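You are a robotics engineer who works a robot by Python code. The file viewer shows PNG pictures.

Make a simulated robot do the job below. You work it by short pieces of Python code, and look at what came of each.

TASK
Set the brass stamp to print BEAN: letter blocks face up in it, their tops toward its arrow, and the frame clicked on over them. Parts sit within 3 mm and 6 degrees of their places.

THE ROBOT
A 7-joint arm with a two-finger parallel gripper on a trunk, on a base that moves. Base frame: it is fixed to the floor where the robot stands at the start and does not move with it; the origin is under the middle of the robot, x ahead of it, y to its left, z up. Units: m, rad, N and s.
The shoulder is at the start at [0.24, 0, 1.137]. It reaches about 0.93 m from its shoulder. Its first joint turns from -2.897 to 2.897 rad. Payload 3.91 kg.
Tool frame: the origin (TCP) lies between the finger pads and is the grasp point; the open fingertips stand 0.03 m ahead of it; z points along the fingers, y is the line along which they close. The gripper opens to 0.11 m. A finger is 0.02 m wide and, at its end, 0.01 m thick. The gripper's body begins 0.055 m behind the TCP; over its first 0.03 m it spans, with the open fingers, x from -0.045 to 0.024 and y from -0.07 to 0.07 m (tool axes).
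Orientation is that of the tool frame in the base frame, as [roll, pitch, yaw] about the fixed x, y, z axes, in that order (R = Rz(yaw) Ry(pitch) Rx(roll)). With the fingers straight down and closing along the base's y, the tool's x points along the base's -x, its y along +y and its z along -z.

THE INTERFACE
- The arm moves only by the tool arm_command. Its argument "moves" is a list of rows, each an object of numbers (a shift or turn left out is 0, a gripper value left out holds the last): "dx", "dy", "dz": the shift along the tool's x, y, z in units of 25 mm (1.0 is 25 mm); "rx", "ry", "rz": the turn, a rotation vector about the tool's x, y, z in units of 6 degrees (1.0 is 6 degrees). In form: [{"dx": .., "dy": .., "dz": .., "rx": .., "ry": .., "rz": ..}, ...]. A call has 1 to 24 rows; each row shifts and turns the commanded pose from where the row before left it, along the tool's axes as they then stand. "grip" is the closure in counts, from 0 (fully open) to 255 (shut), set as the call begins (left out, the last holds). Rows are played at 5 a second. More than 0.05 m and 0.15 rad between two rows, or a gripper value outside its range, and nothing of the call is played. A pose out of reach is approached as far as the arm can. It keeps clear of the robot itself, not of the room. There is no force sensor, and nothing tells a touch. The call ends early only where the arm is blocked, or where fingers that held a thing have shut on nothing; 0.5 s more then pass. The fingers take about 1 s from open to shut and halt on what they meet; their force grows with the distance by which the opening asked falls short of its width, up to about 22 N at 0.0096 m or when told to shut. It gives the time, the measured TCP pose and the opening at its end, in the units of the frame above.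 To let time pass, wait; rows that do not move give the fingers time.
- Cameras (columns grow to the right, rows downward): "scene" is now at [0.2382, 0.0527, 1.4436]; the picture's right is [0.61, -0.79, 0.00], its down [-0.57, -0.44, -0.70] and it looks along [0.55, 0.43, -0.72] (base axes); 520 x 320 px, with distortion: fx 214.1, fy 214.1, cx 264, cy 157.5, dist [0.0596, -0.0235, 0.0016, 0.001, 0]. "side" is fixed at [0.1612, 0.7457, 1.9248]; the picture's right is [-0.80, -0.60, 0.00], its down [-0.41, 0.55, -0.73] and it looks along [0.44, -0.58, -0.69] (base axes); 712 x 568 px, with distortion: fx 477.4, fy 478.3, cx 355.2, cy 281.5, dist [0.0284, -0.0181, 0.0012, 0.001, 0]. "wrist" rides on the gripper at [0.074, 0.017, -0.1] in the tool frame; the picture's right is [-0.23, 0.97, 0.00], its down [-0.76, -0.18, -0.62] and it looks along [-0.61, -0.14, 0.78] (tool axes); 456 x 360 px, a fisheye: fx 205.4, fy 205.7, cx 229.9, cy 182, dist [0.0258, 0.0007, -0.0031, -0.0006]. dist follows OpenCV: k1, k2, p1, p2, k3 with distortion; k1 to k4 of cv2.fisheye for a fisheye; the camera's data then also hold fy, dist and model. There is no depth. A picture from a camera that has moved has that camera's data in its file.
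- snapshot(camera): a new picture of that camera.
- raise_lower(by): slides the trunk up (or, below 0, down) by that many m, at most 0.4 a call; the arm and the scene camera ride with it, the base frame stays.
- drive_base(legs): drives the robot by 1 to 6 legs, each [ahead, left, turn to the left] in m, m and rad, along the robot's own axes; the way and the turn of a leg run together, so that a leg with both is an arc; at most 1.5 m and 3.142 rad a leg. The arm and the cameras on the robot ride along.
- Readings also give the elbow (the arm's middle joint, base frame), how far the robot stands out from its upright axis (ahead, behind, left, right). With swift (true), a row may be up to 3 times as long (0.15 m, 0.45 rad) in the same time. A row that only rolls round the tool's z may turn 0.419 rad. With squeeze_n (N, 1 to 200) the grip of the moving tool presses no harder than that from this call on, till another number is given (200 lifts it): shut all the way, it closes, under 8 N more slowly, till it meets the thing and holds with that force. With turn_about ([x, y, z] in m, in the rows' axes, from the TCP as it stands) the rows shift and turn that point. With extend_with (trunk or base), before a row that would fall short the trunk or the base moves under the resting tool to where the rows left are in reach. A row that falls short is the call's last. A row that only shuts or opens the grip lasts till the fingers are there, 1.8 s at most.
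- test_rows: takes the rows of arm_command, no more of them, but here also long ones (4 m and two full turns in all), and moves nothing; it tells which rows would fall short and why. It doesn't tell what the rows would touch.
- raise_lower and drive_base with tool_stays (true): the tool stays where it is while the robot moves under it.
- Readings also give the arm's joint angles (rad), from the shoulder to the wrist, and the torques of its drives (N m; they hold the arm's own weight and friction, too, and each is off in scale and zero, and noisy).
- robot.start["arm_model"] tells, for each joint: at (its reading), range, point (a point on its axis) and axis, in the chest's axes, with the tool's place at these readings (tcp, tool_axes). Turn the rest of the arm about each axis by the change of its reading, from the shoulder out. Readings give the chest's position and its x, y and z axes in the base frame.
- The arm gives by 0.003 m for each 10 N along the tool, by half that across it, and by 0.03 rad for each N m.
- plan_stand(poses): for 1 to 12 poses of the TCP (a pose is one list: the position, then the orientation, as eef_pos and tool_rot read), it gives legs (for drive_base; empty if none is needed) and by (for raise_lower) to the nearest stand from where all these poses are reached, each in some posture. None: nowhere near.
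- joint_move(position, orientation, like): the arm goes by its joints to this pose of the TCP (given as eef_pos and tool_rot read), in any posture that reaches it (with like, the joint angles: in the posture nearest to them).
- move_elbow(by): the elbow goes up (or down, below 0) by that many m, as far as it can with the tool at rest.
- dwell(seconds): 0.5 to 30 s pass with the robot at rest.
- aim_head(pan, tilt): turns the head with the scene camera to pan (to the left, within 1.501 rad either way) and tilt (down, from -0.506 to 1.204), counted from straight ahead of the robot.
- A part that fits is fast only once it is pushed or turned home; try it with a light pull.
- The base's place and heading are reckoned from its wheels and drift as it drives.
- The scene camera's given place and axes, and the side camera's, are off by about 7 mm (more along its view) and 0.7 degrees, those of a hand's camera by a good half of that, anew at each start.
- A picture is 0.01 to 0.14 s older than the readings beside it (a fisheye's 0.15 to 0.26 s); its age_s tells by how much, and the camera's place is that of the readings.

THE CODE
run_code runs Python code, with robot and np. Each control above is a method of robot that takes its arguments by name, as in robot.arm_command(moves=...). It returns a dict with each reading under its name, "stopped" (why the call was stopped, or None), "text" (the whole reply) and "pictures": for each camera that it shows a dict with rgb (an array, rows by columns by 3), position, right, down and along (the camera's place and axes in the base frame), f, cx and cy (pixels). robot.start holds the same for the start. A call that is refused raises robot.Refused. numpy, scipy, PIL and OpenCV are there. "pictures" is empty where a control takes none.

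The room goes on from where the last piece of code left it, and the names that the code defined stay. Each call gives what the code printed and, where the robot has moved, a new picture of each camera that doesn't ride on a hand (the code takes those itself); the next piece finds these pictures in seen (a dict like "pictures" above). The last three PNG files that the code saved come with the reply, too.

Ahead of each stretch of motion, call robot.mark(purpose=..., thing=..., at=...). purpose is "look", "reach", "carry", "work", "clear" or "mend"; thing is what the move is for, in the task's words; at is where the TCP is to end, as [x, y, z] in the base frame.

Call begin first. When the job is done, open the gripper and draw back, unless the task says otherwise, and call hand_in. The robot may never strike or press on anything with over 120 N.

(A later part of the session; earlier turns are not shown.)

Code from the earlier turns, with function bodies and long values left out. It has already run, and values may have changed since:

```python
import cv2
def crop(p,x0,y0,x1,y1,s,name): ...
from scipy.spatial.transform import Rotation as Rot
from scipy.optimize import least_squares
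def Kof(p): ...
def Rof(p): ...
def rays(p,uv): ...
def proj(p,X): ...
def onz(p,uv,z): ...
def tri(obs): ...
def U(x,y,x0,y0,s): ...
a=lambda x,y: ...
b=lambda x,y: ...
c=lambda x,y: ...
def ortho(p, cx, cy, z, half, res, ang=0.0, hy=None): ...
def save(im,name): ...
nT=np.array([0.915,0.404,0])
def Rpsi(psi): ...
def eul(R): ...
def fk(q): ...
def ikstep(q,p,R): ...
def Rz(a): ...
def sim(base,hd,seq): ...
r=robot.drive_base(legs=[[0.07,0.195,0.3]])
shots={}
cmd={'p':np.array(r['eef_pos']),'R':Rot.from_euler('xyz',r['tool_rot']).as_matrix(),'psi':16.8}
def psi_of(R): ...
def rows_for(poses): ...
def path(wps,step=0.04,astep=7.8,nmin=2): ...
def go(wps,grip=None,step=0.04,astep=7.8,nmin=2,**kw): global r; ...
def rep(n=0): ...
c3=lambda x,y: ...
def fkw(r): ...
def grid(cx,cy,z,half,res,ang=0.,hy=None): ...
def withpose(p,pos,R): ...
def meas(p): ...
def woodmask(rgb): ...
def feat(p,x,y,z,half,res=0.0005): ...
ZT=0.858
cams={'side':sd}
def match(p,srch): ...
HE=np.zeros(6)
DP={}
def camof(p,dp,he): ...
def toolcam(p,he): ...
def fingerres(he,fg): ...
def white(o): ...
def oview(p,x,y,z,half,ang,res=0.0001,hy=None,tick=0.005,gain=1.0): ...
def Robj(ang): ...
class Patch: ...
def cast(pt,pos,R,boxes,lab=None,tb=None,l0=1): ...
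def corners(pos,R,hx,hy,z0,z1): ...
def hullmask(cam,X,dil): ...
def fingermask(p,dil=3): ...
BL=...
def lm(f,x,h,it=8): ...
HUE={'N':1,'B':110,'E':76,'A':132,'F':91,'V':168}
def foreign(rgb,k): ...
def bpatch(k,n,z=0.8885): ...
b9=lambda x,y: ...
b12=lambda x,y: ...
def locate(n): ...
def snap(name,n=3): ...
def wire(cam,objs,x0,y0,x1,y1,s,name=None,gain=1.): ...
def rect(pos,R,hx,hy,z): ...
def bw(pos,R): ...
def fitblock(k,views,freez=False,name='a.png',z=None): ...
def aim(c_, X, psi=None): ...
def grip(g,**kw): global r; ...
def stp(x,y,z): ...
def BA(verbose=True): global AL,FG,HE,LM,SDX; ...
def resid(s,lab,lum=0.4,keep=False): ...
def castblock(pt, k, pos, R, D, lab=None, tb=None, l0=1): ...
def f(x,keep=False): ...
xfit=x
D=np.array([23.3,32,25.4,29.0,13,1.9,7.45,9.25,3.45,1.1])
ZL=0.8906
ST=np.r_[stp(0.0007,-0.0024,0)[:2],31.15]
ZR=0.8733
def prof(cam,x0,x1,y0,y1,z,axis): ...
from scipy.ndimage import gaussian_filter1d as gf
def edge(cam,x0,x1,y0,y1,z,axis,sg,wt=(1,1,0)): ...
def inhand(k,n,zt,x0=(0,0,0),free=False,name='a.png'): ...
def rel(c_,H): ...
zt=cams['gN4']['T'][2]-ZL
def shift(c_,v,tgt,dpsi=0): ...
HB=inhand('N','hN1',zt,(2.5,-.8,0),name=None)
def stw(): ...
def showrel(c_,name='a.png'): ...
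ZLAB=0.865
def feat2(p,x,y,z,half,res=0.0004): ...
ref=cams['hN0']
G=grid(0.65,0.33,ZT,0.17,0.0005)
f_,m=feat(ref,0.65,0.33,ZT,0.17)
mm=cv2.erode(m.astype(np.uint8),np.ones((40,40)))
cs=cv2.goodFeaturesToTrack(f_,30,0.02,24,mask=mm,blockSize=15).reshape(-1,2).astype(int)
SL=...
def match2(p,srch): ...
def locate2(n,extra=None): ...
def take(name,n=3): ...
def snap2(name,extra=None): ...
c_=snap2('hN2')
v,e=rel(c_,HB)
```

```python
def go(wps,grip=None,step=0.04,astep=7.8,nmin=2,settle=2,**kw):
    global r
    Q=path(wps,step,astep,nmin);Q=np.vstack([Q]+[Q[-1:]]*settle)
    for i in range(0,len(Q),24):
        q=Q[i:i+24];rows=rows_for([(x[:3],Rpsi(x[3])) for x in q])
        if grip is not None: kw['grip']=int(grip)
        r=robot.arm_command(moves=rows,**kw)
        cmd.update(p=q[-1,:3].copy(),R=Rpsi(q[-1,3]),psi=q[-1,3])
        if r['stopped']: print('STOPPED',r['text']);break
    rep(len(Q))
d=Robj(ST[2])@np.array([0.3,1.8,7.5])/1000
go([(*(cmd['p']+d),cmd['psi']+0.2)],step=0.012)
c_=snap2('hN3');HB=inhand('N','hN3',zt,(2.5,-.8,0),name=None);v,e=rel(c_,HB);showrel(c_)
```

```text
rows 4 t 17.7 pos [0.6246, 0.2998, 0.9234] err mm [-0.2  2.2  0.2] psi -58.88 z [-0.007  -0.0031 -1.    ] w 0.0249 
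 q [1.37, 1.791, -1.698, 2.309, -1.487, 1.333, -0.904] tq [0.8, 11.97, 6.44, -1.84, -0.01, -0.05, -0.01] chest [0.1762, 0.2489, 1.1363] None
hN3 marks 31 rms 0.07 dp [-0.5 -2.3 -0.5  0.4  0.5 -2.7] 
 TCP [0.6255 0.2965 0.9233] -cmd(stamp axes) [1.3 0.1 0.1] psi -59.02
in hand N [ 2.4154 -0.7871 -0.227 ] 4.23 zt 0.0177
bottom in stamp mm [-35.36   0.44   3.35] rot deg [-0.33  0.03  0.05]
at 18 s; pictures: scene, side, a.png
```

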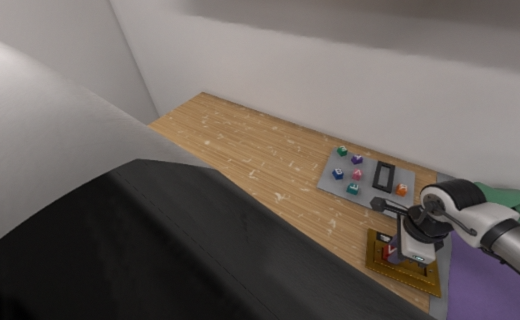

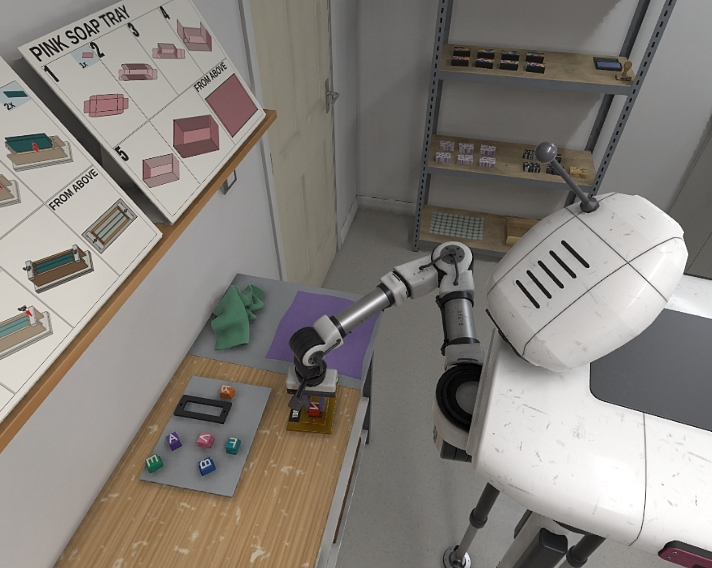

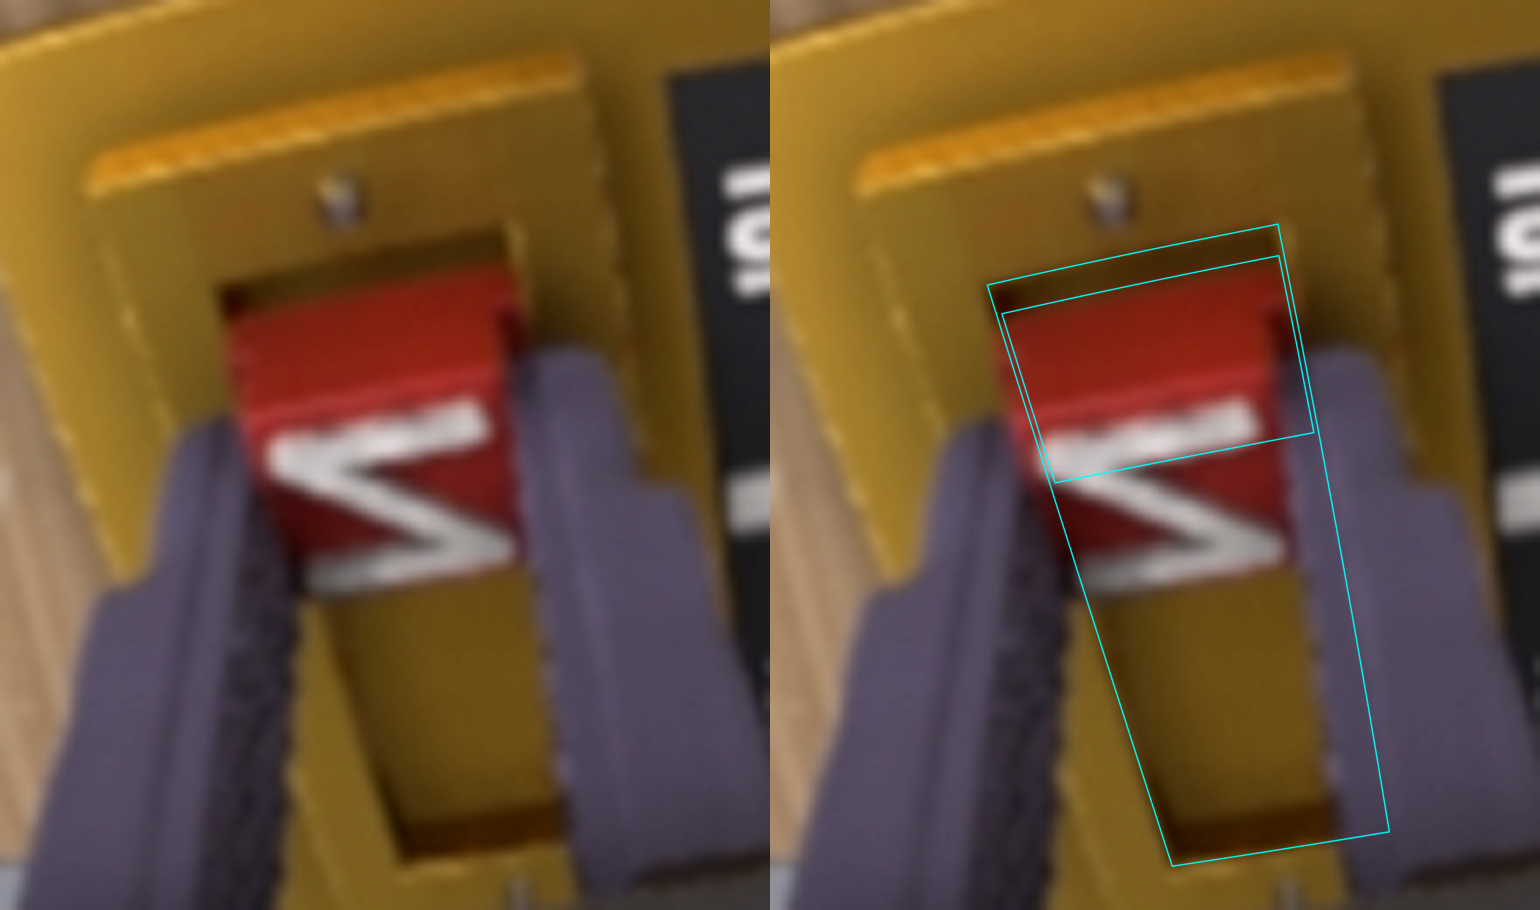

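```python
go([shift(c_,v,(-35.8,-0.1,-1)),shift(c_,v,(-37.1,-0.1,-7.3))],step=0.005)
c_=snap2('hN4');HB=inhand('N','hN4',zt,(2.5,-.8,0),name=None);v,e=rel(c_,HB);showrel(c_)
```

```text
rows 6 t 19.0 pos [0.6237, 0.3001, 0.9139] err mm [0.3 1.3 1.4] psi -58.88 z [-0.0053 -0.002  -1.    ] w 0.0249 
 q [1.365, 1.78, -1.723, 2.314, -1.513, 1.321, -0.894] tq [0.73, 11.5, 5.84, -1.62, 0.12, 0.12, 0.01] chest [0.1762, 0.2489, 1.1364] None
hN4 marks 29 rms 0.06 dp [-0.5 -2.3  0.2 -0.6 -1.1 -1.5] 
 TCP [0.6239 0.2974 0.9136] -cmd(stamp axes) [ 1.4 -0.3  1.1] psi -58.95
in hand N [ 2.399  -0.7527 -0.5443] 3.93 zt 0.0177
bottom in stamp mm [-36.93  -0.41  -6.36] rot deg [-0.24 -0.04  0.44]
at 19 s; pictures: scene, side, a.png
```

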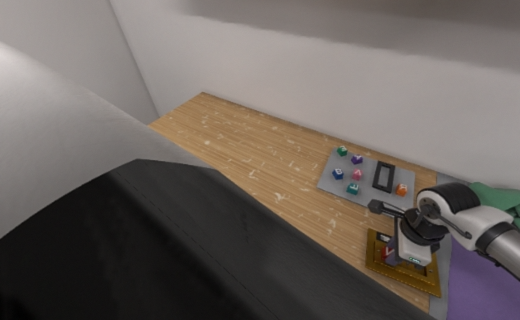

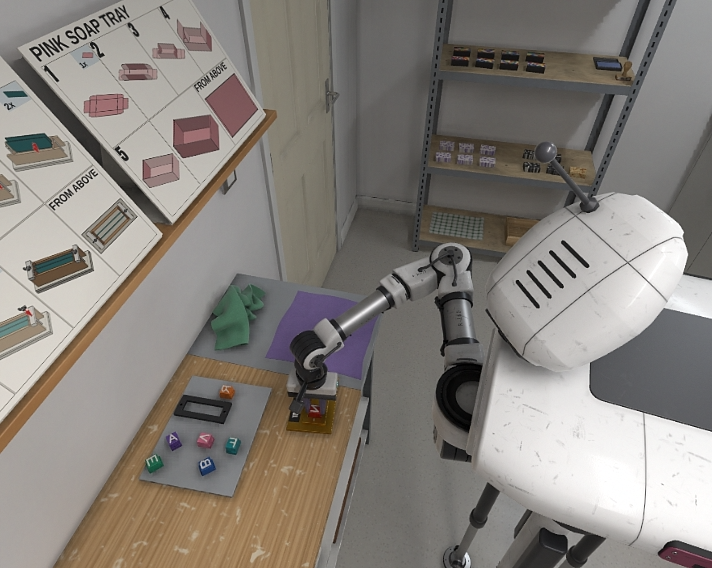

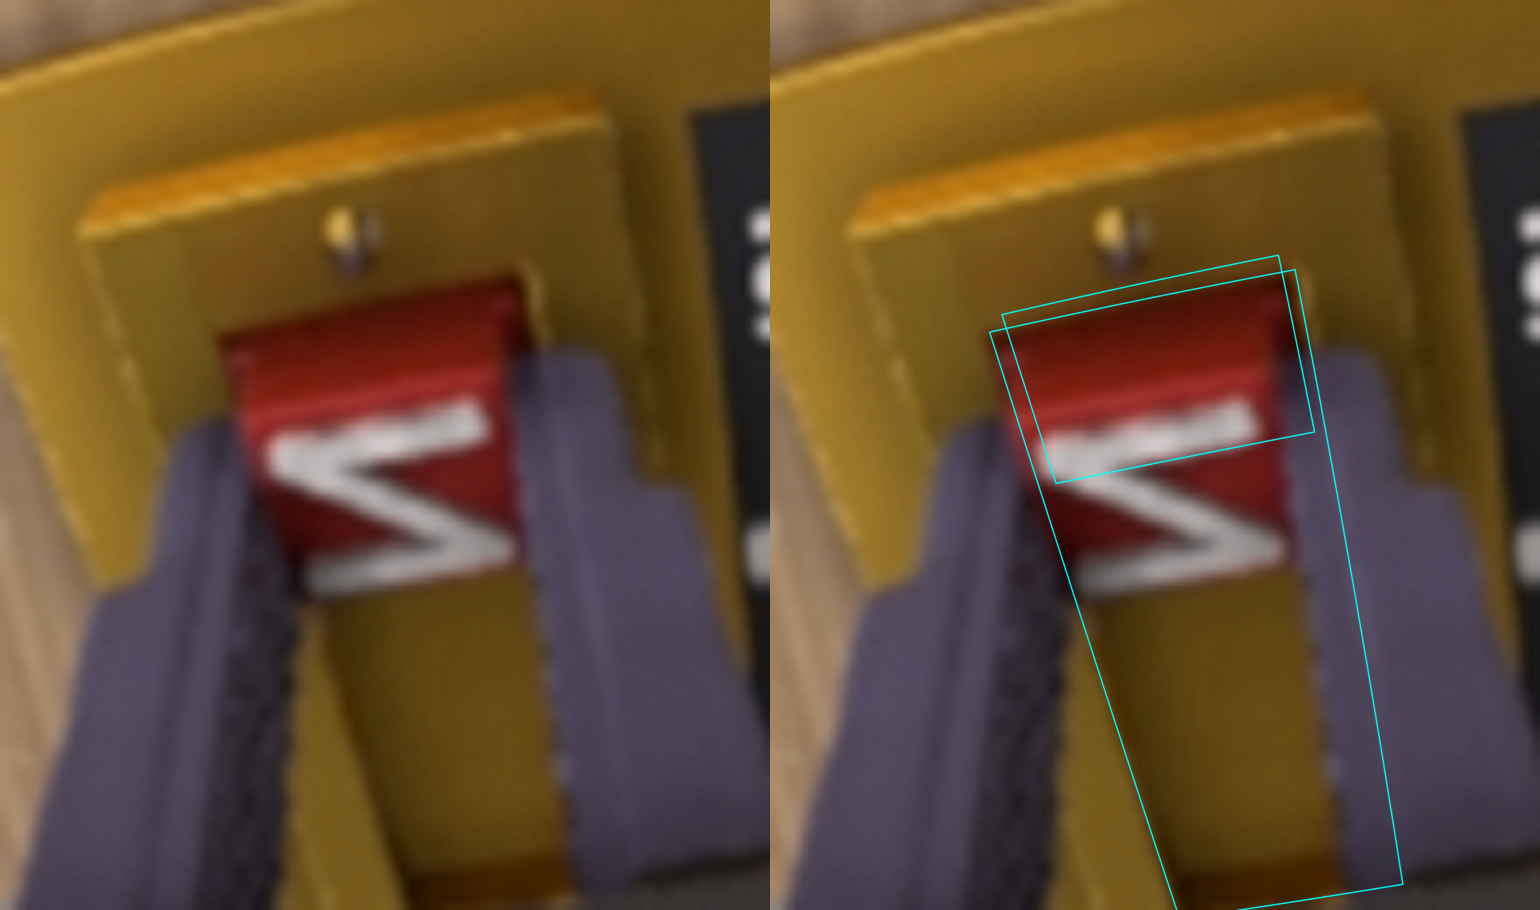

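```python
go([shift(c_,v,(-37.7,-0.3,-9.0))],step=0.005,settle=1)
c_=snap2('hN5');v,e=rel(c_,HB)
robot.mark(purpose='clear',thing='letter block N',at=[float(x) for x in stp(-0.037,0,0.95)])
grip(168)
c_=snap2('hN6');showrel(c_)
BL['N']=np.r_[stp(-0.037,0,0)[:2],ST[2]];x=fitblock('N',['hN6'],True,name=None,z=0.894);print(Robj(ST[2]).T@(x[[0,1,3]]-1000*np.r_[ST[:2],ZR]))
E_=onz(cams['side'],[(239,274),(188,352),(57,565)],ZT);print(E_,E_@nT)
E_=onz(cams['s3'],[c3(1170,40),c3(1105,270),c3(960,595)],ZT);print(E_,E_@nT)
sn=dict(cams['side']);sn['rgb']=robot.snapshot(camera='side')['pictures']['side']['rgb']
cc=[rect(c_['position'],Rof(c_),.017,.017,z) for z in (0,-0.03)]
wire(sn,cc,270,350,350,440,10,'b.png');wire(robot.snapshot(camera='scene')['pictures']['scene'],cc,355,185,455,285,9,'c.png')
fitblock('A',['s2','s3','side'],name=None)
X=np.array([c_['TR'].T@(q-c_['T']) for q in np.vstack(cc)]);print(X);print((np.r_[BL['A'][:2],.908]+X@Rpsi(-109.3).T)@nT)
```

```text
rows 3 t 19.7 pos [0.6237, 0.3015, 0.9117] err mm [0.6 1.9 1.8] psi -58.88 z [-0.0053 -0.002  -1.    ] w 0.0249 
 q [1.361, 1.777, -1.728, 2.314, -1.52, 1.319, -0.888] tq [0.77, 12.19, 6.04, -0.45, 0.17, 0.03, 0.01] chest [0.1762, 0.2488, 1.1364] None
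hN5 marks 29 rms 0.08 dp [-1.  -3.4  0.2 -1.7  0.9 -2.3] 
 TCP [0.6237 0.2978 0.9119] -cmd(stamp axes) [ 1.9 -0.4  2. ] psi -59.01
bottom in stamp mm [-37.27  -0.4   -8.12] rot deg [-0.3  -0.03  0.39]
rows 1 t 20.5 pos [0.6234, 0.3016, 0.9112] err mm [0.3 2.  1.3] psi -58.88 z [-0.0053 -0.002  -1.    ] w 0.038 
 q [1.361, 1.777, -1.73, 2.316, -1.522, 1.318, -0.888] tq [1.18, 11.63, 6.11, -1.09, -0.04, -0.07, 0.04] chest [0.1761, 0.2489, 1.1364] None
hN6 marks 27 rms 0.19 dp [-0.3 -3.1 -0.1 -0.6 -0.6 -1.5] 
 TCP [0.6231 0.2981 0.9108] -cmd(stamp axes) [ 1.2 -0.7  0.9] psi -58.93
N [621.5878 299.3536  30.2337 891.6724] 3.0828725774189483
[-37.3822  -0.4286  18.3724]
[[1.1597 0.0497 0.8557]
 [1.0382 0.3577 0.8557]
 [0.8245 0.8562 0.8557]] [1.0812 1.0944 1.1003]
[[0.8521 0.8113 0.8557]
 [0.8918 0.717  0.8557]
 [0.9598 0.5544 0.8557]] [1.1075 1.1057 1.1022]
A [841.8372 554.305  -18.9966] 2.163324592011674
[[ 0.0952  0.0019 -0.0919]
 [ 0.0878  0.0351 -0.0919]
 [ 0.0618  0.0293 -0.1131]
 [ 0.0692 -0.0039 -0.113 ]
 [ 0.1134  0.006  -0.1154]
 [ 0.106   0.0391 -0.1154]
 [ 0.08    0.0333 -0.1366]
 [ 0.0874  0.0001 -0.1365]]
[1.0607 1.0799 1.0578 1.0387 1.0761 1.0953 1.0732 1.0541]
at 21 s; pictures: scene, side, a.png, b.png, c.png
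```

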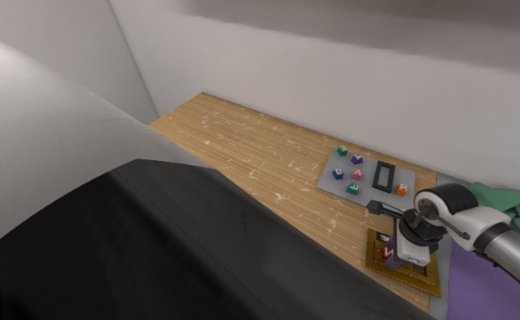

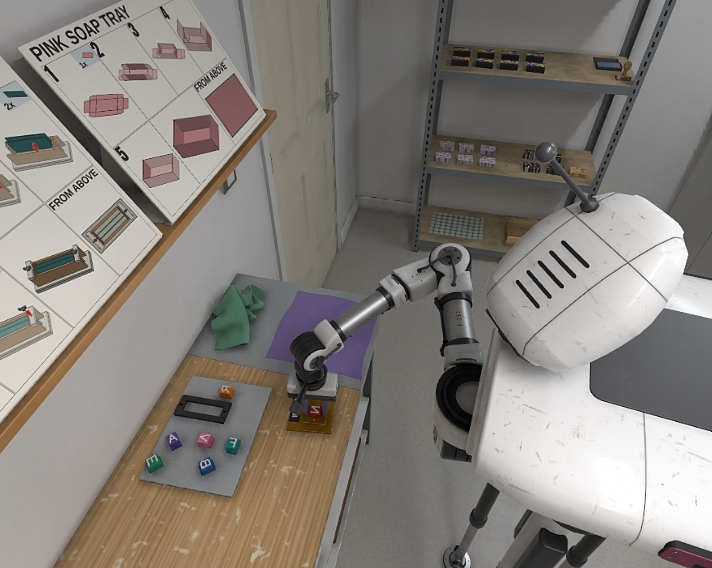

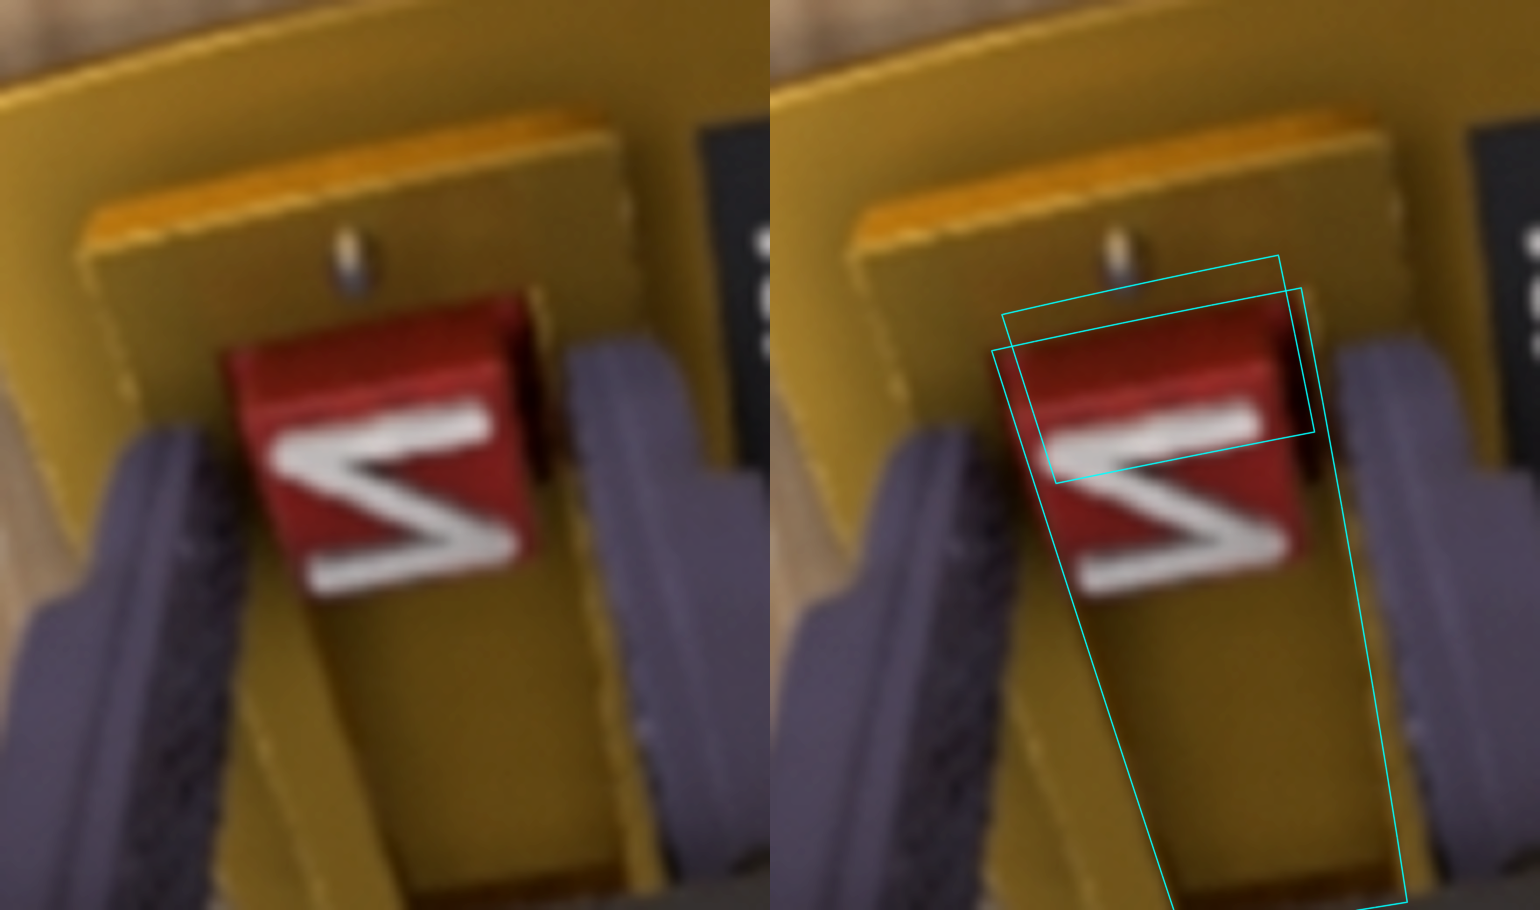

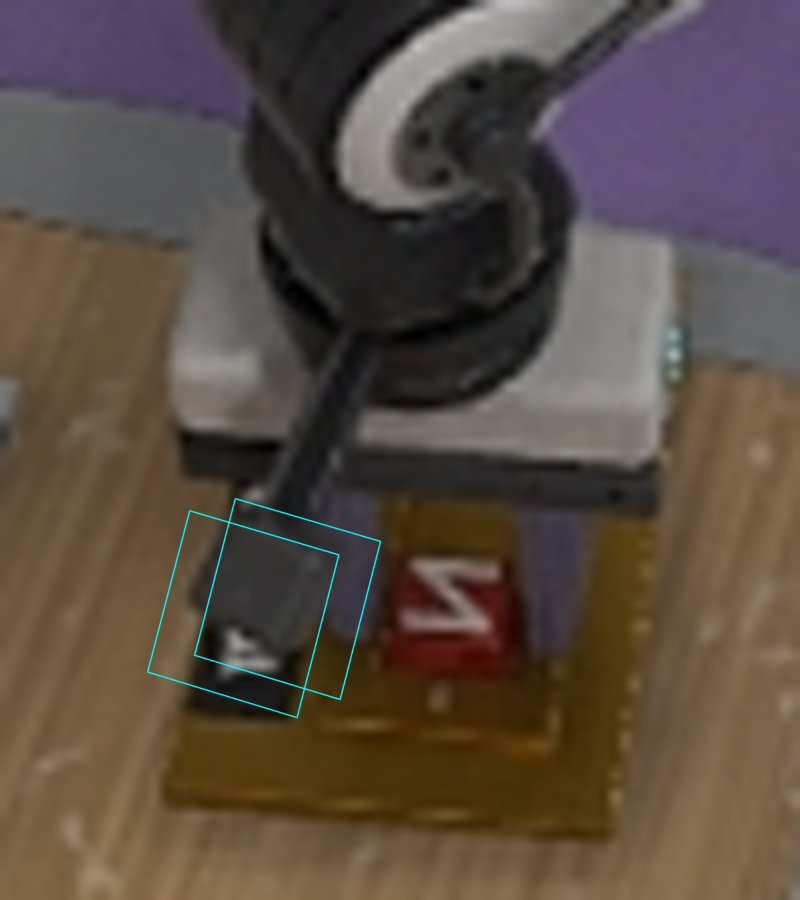

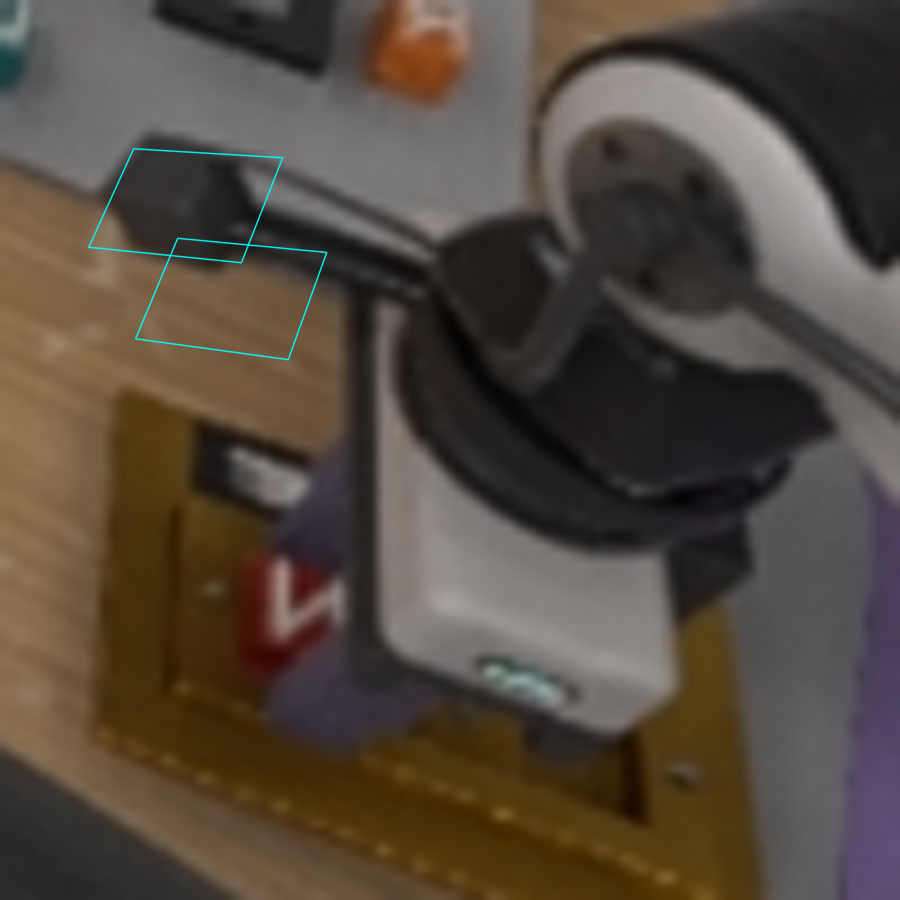

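```python
robot.mark(purpose='reach',thing='letter block A',at=[0.842,0.554,0.909])
p0=cmd['p'].copy();A_=BL['A']
go([(p0[0]+.001,p0[1]+.001,0.945,cmd['psi']),(0.74,0.43,0.965,-86),(A_[0]-.0014,A_[1]-.001,0.94,A_[2]-90)],step=0.035)
c_=snap('aA');crop(c_,0,0,456,360,3,'b.png');fitblock('A',['aA'])
print('tool',(c_['TR'].T@(np.r_[BL['A'][:2],ZL]-c_['T'])*1000).round(1))
```

```text
rows 14 t 23.5 pos [0.8407, 0.5555, 0.9407] err mm [0.3 2.2 0.7] psi -108.78 z [-0.0021  0.0049 -1.    ] w 0.038 
 q [0.426, 1.733, -1.784, 1.201, -1.337, 1.431, -0.208] tq [0.45, 19.68, 6.87, -3.2, -0.11, -0.14, 0.0] chest [0.1761, 0.2488, 1.1364] None
aA marks 31 rms 0.32 dp [ 3.6 -0.2  1.1 -1.7  1.3 -3.1] 
 TCP [0.8446 0.555  0.9417] -cmd [4.2 1.7 1.7] psi -108.97 z [-0.0037  0.0021 -1.    ]
A [841.8868 554.2085 -18.9165] 2.3557578554674143
tool [-1.7 -2.1 51.1]
at 24 s; pictures: scene, side, b.png, a.png
```

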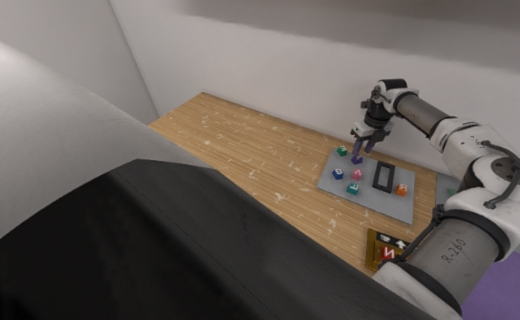

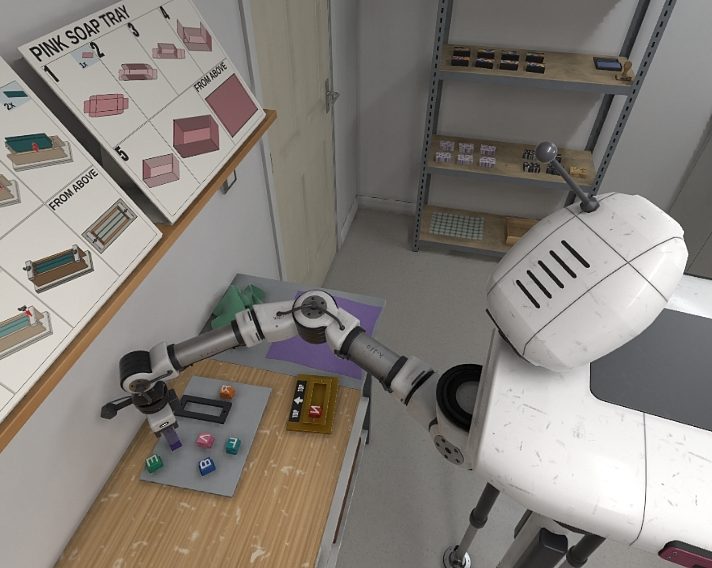

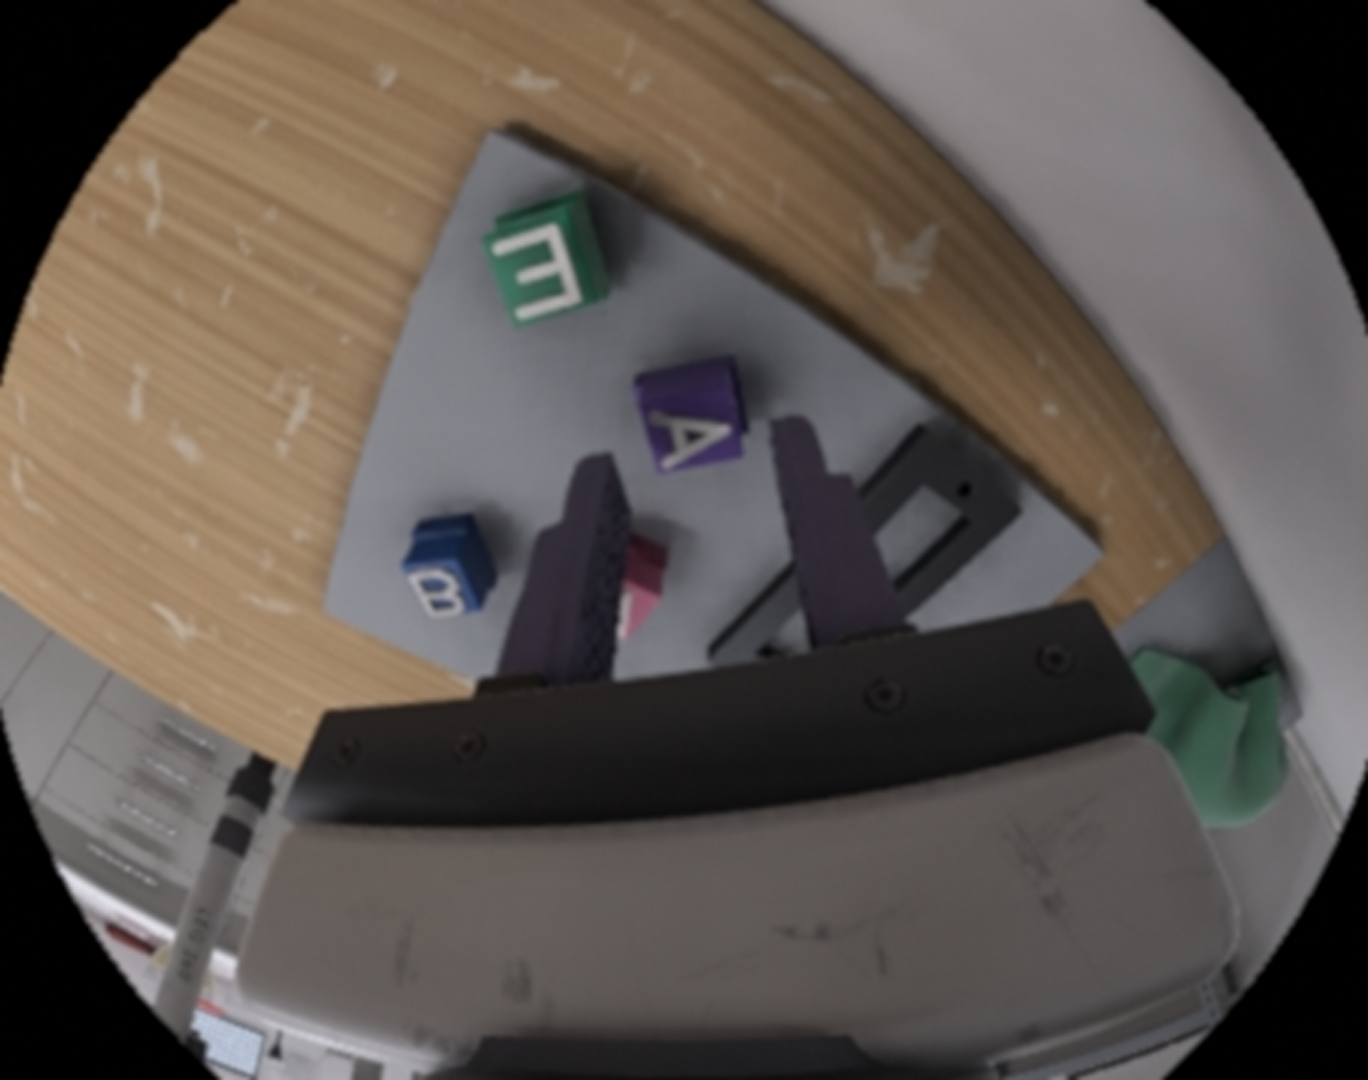

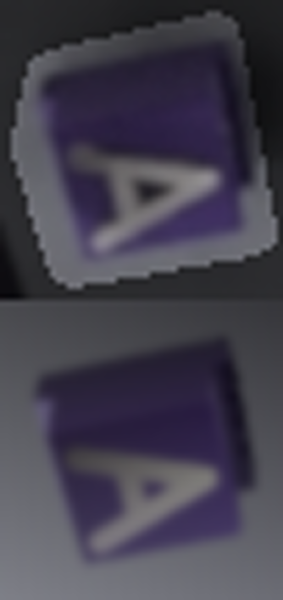

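```python
def pick(k,c_):
    global zt,HB
    psi=c_['cmd']['psi']+((BL[k][2]-90-psi_of(c_['TR'])+180)%360-180)
    X=np.r_[BL[k][:2],ZL]-Rpsi(psi)@np.array([0.0015,-0.0008,0.0175])
    t=aim(c_,X,psi);go([(t[0],t[1],t[2]+0.016,t[3]),t],step=0.014,settle=1)
    c1=snap('g'+k);old=BL[k].copy();fitblock(k,['g'+k],name=None);u=c1['TR'].T@(np.r_[BL[k][:2],ZL]-c1['T'])*1000;print('tool',u.round(1))
    uv=proj(c1,[np.r_[BL[k][:2],ZL]+Robj(BL[k][2])@[-.0117,0,-.014]])[0].round().astype(int);h=cv2.cvtColor(c1['rgb'],cv2.COLOR_RGB2HSV)[uv[1],uv[0]];print('hsv',h)
    crop(c1,160,90,310,220,6,'a.png')
    if abs(u[0]-1.5)<3 and abs(u[1]+.8)<3 and 15.5<u[2]<21 and h[1]>70 and abs(int(h[0])-HUE[k])<12:
        grip(255);c1=snap('c'+k);zt=c1['T'][2]-ZL;HB=inhand(k,'c'+k,zt,(u[0],-.8,0),name=None);crop(c1,160,90,310,220,6,'a.png')
        return 0.023<r['width']<0.027
    return False
OFFS=np.array([1.3,0,0.6])
def carry(k,x,mid=0.97):
    global HB
    robot.mark(purpose='carry',thing='letter block '+k,at=[float(q) for q in stp((x-3.5)/1000,0,0.911)])
    psi=ST[2]-90-0.2;tg=np.array([x+HB[0][0]*1000,-0.3-HB[0][1]*1000,5+D[3]+zt*1000])-OFFS
    X=stp(tg[0]/1000,tg[1]/1000,ZR+tg[2]/1000);p0=cmd['p'].copy();ps0=cmd['psi']
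    go([(p0[0]-.001,p0[1]-.001,0.95,ps0),((p0[0]+X[0])/2,(p0[1]+X[1])/2,mid,(ps0+psi)/2),(X[0],X[1],0.962,psi),(X[0],X[1],0.95,psi)],step=0.035,settle=0)
    go([(*X,psi)],step=0.014)
    return look(k,'h'+k+'0')
def rowmask(n):
    p=camof(shots[n],np.array([-.0005,-.0025,0,0,0,0]),HE);return hullmask(p,corners(np.r_[ST[:2],ZR],Robj(ST[2]),.05,.017,0,.035),3)
def look(k,n,name='b.png'):
    global HB,v,e,c_
    take(n);c_=locate2(n,rowmask(n));HB=inhand(k,n,zt,(HB[0][0]*1000,HB[0][1]*1000,0),name=None);v,e=rel(c_,HB);showrel(c_,name)
ok=pick('A',c_);print(ok)
```

```text
rows 5 t 24.7 pos [0.8379, 0.5516, 0.9065] err mm [-0.1  0.7  0.1] psi -108.78 z [-0.0021  0.0049 -1.    ] w 0.038 
 q [0.435, 1.691, -1.813, 1.222, -1.368, 1.384, -0.195] tq [0.89, 19.77, 6.99, -2.38, -0.06, -0.07, -0.02] chest [0.1761, 0.2489, 1.1364] None
gA marks 20 rms 0.25 dp [ 3.1  0.1  4.1 -0.8  0.4 -2.5] 
 TCP [0.8415 0.5512 0.9106] -cmd [3.5 0.4 4.2] psi -108.89 z [-0.0019  0.0041 -1.    ]
A [842.0363 554.3159 -17.5685] 2.486815260925429
tool [ 3.  -0.4 20. ]
hsv [130 114  58]
rows 1 t 26.4 pos [0.8379, 0.5518, 0.9086] err mm [-0.1  0.9  2.2] psi -108.78 z [-0.0002  0.0043 -1.    ] w 0.025 
 q [0.433, 1.689, -1.813, 1.216, -1.368, 1.384, -0.197] tq [0.6, 18.66, 6.07, -2.49, -0.04, -0.1, 0.05] chest [0.1759, 0.2487, 1.1364] None
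cA marks 20 rms 0.23 dp [ 3.8 -1.3 -0.7 -0.4  0.8 -2.1] 
 TCP [0.8416 0.5512 0.9077] -cmd [3.6 0.4 1.3] psi -108.89 z [-0.001   0.0038 -1.    ]
in hand A [ 3.2981 -0.4996 -1.3159] 3.63 zt 0.0171
True
at 26 s; pictures: scene, side, a.png
```

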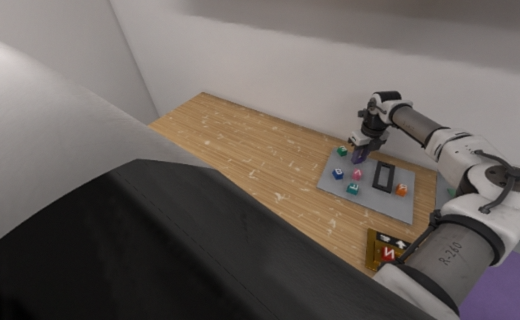

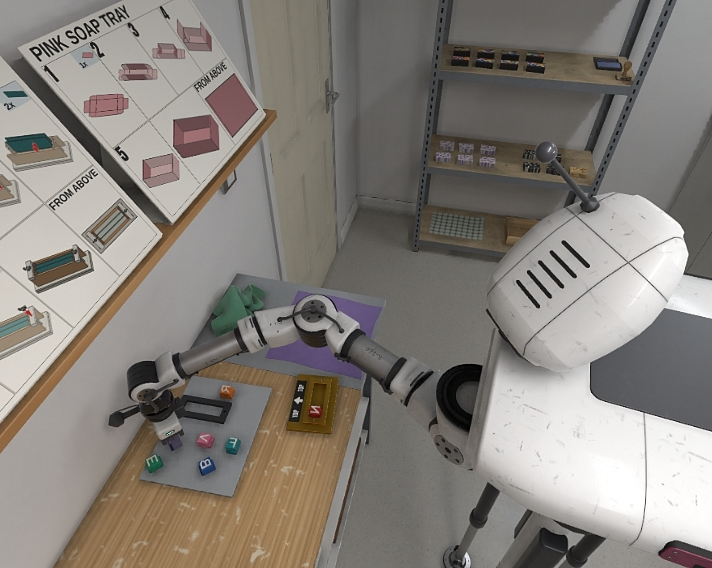

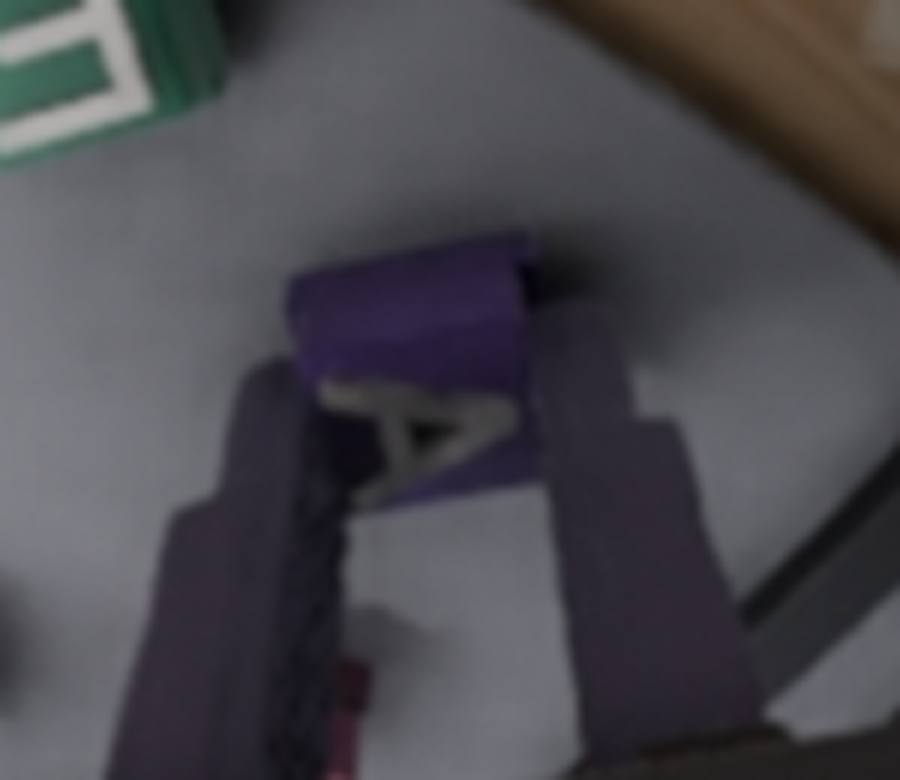

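```python
import inspect
Rb=np.diag([-1.,1,-1])
def look(k,n,name='b.png'):
    global HB,v,e,c_
    take(n);c_=locate2(n,rowmask(n));h=inhand(k,n,zt,(HB[0][0]*1000,-.8,0),name=None);HB=(np.array([h[0][0],-0.00078,zt]),Rb);v,e=rel(c_,HB);showrel(c_,name)
HB=(np.array([HB[0][0],-0.00078,zt]),Rb)
carry('A',-9.0)
crop(robot.snapshot(camera='side')['pictures']['side'],280,375,350,440,12,'a.png')
```

```text
rows 13 t 29.5 pos [0.6386, 0.2748, 0.9495] err mm [ 0.5  1.  -0.5] psi -58.88 z [-0.0019  0.     -1.    ] w 0.025 
 q [1.433, 1.81, -1.63, 2.269, -1.421, 1.374, -1.007] tq [1.16, 12.5, 6.91, -1.92, -0.03, -0.06, 0.02] chest [0.1761, 0.2489, 1.1364] None
rows 5 t 30.5 pos [0.6385, 0.2767, 0.9246] err mm [0.4 2.9 0.8] psi -58.93 z [-0.0014 -0.0008 -1.    ] w 0.025 
 q [1.417, 1.782, -1.695, 2.269, -1.485, 1.342, -0.99] tq [1.16, 12.47, 6.8, -1.36, 0.0, -0.05, 0.0] chest [0.1761, 0.2489, 1.1364] None
hA0 marks 26 rms 0.26 dp [-0.6 -2.8  0.1 -0.   3.  -1. ] 
 TCP [0.6392 0.2731 0.9246] -cmd(stamp axes) [1.2 0.6 0.7] psi -58.96
in hand A [ 2.8011 -0.8913  0.7595] 5.5 zt 0.0171
bottom in stamp mm [-8.66  0.19  5.13] rot deg [-0.17  0.05 -0.11]
at 31 s; pictures: scene, side, b.png, a.png
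```

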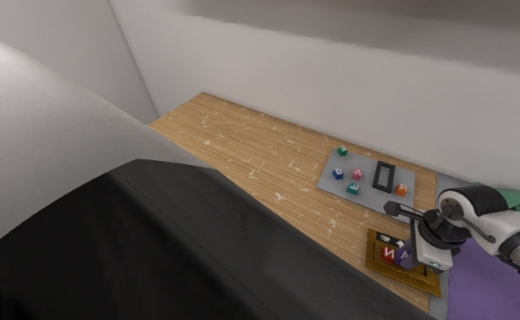

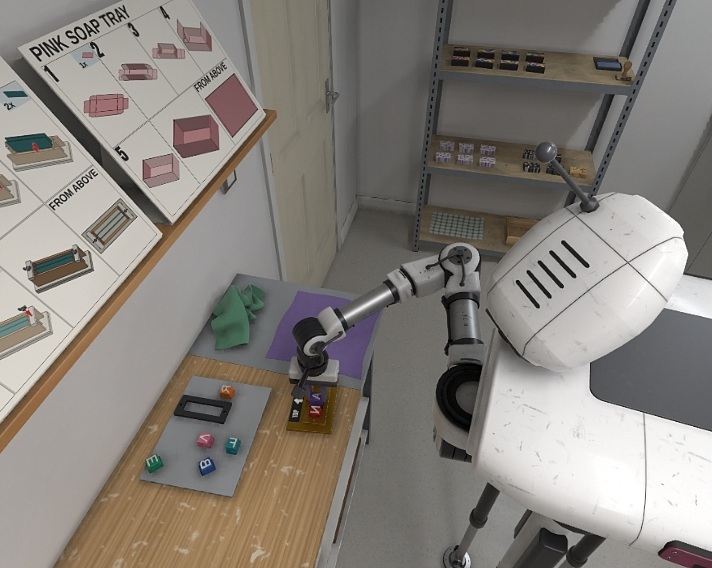

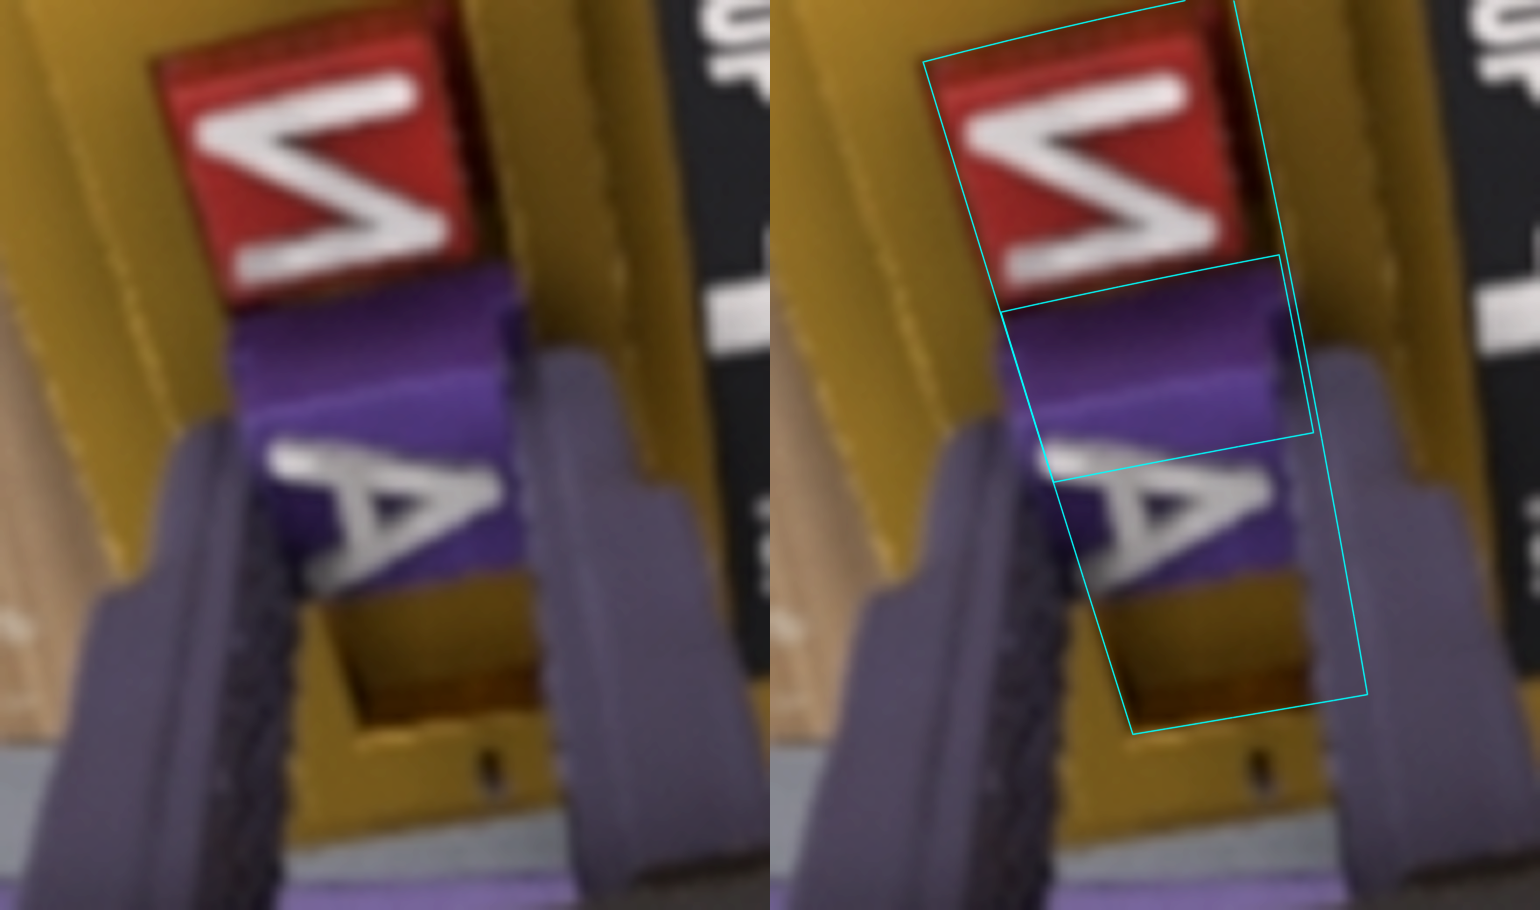

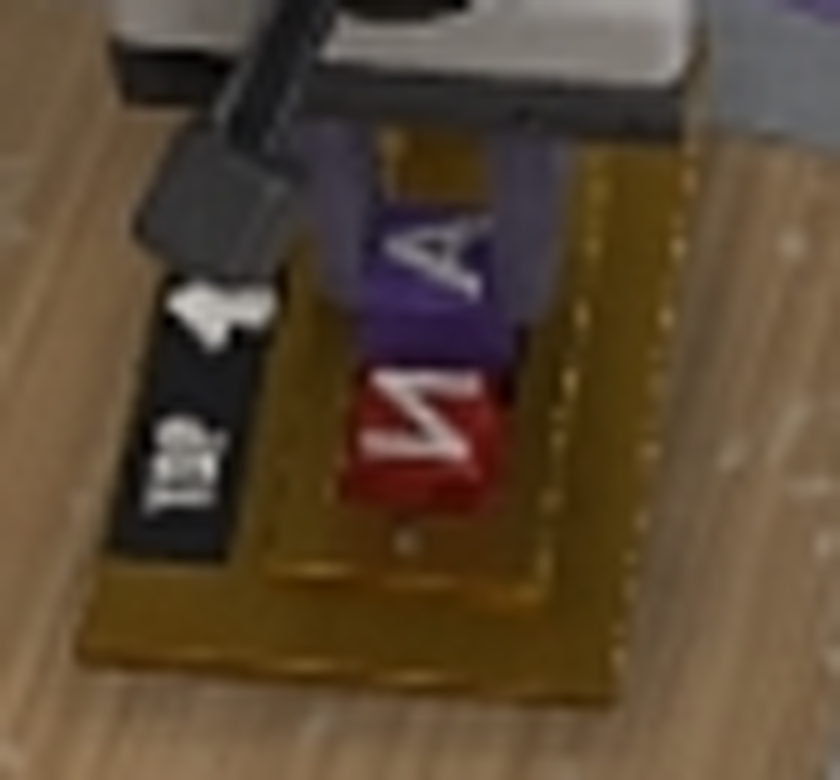

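```python
go([shift(c_,v,(-10.8,-0.1,-1)),shift(c_,v,(-13.3,-0.15,-8.6))],step=0.005)
look('A','hA1')
def inrow(k,x0,views,name=None):
    BL[k]=np.r_[stp(x0/1000,0,0)[:2],ST[2]];x=fitblock(k,views,False,name=name,z=0.8938);u=Robj(ST[2]).T@(np.r_[x[:2],0]-1000*np.r_[ST[:2],0]);print('   in stamp',k,u[:2].round(2),round(x[2]-ST[2],1));return u
inrow('N',-37,['hA0']);inrow('N',-37,['hA1'])
```

```text
rows 6 t 31.8 pos [0.6363, 0.2795, 0.91] err mm [ 0.9  1.9 -0.1] psi -58.93 z [ 0.0005  0.0003 -1.    ] w 0.025 
 q [1.405, 1.766, -1.73, 2.279, -1.524, 1.325, -0.967] tq [0.92, 12.19, 5.96, -0.89, 0.21, 0.13, -0.01] chest [0.1762, 0.2489, 1.1364] None
hA1 marks 27 rms 0.12 dp [-0.8 -2.5 -0.5 -1.   1.2 -1.2] 
 TCP [0.6359 0.2773 0.91  ] -cmd(stamp axes) [ 0.6  0.3 -0.1] psi -58.96
in hand A [ 3.2417 -1.2679 -2.5684] 10.79 zt 0.0171
bottom in stamp mm [-14.31  -0.42  -9.42] rot deg [-0.06 -0.02 -0.11]
N [621.5249 300.2793  30.3576] 4.077954303167475
   in stamp N [-38.21  -0.  ] -0.8
N [621.4835 300.4562  30.416 ] 3.998152008902892
   in stamp N [-38.38   0.05] -0.7
at 32 s; pictures: scene, side, b.png
```

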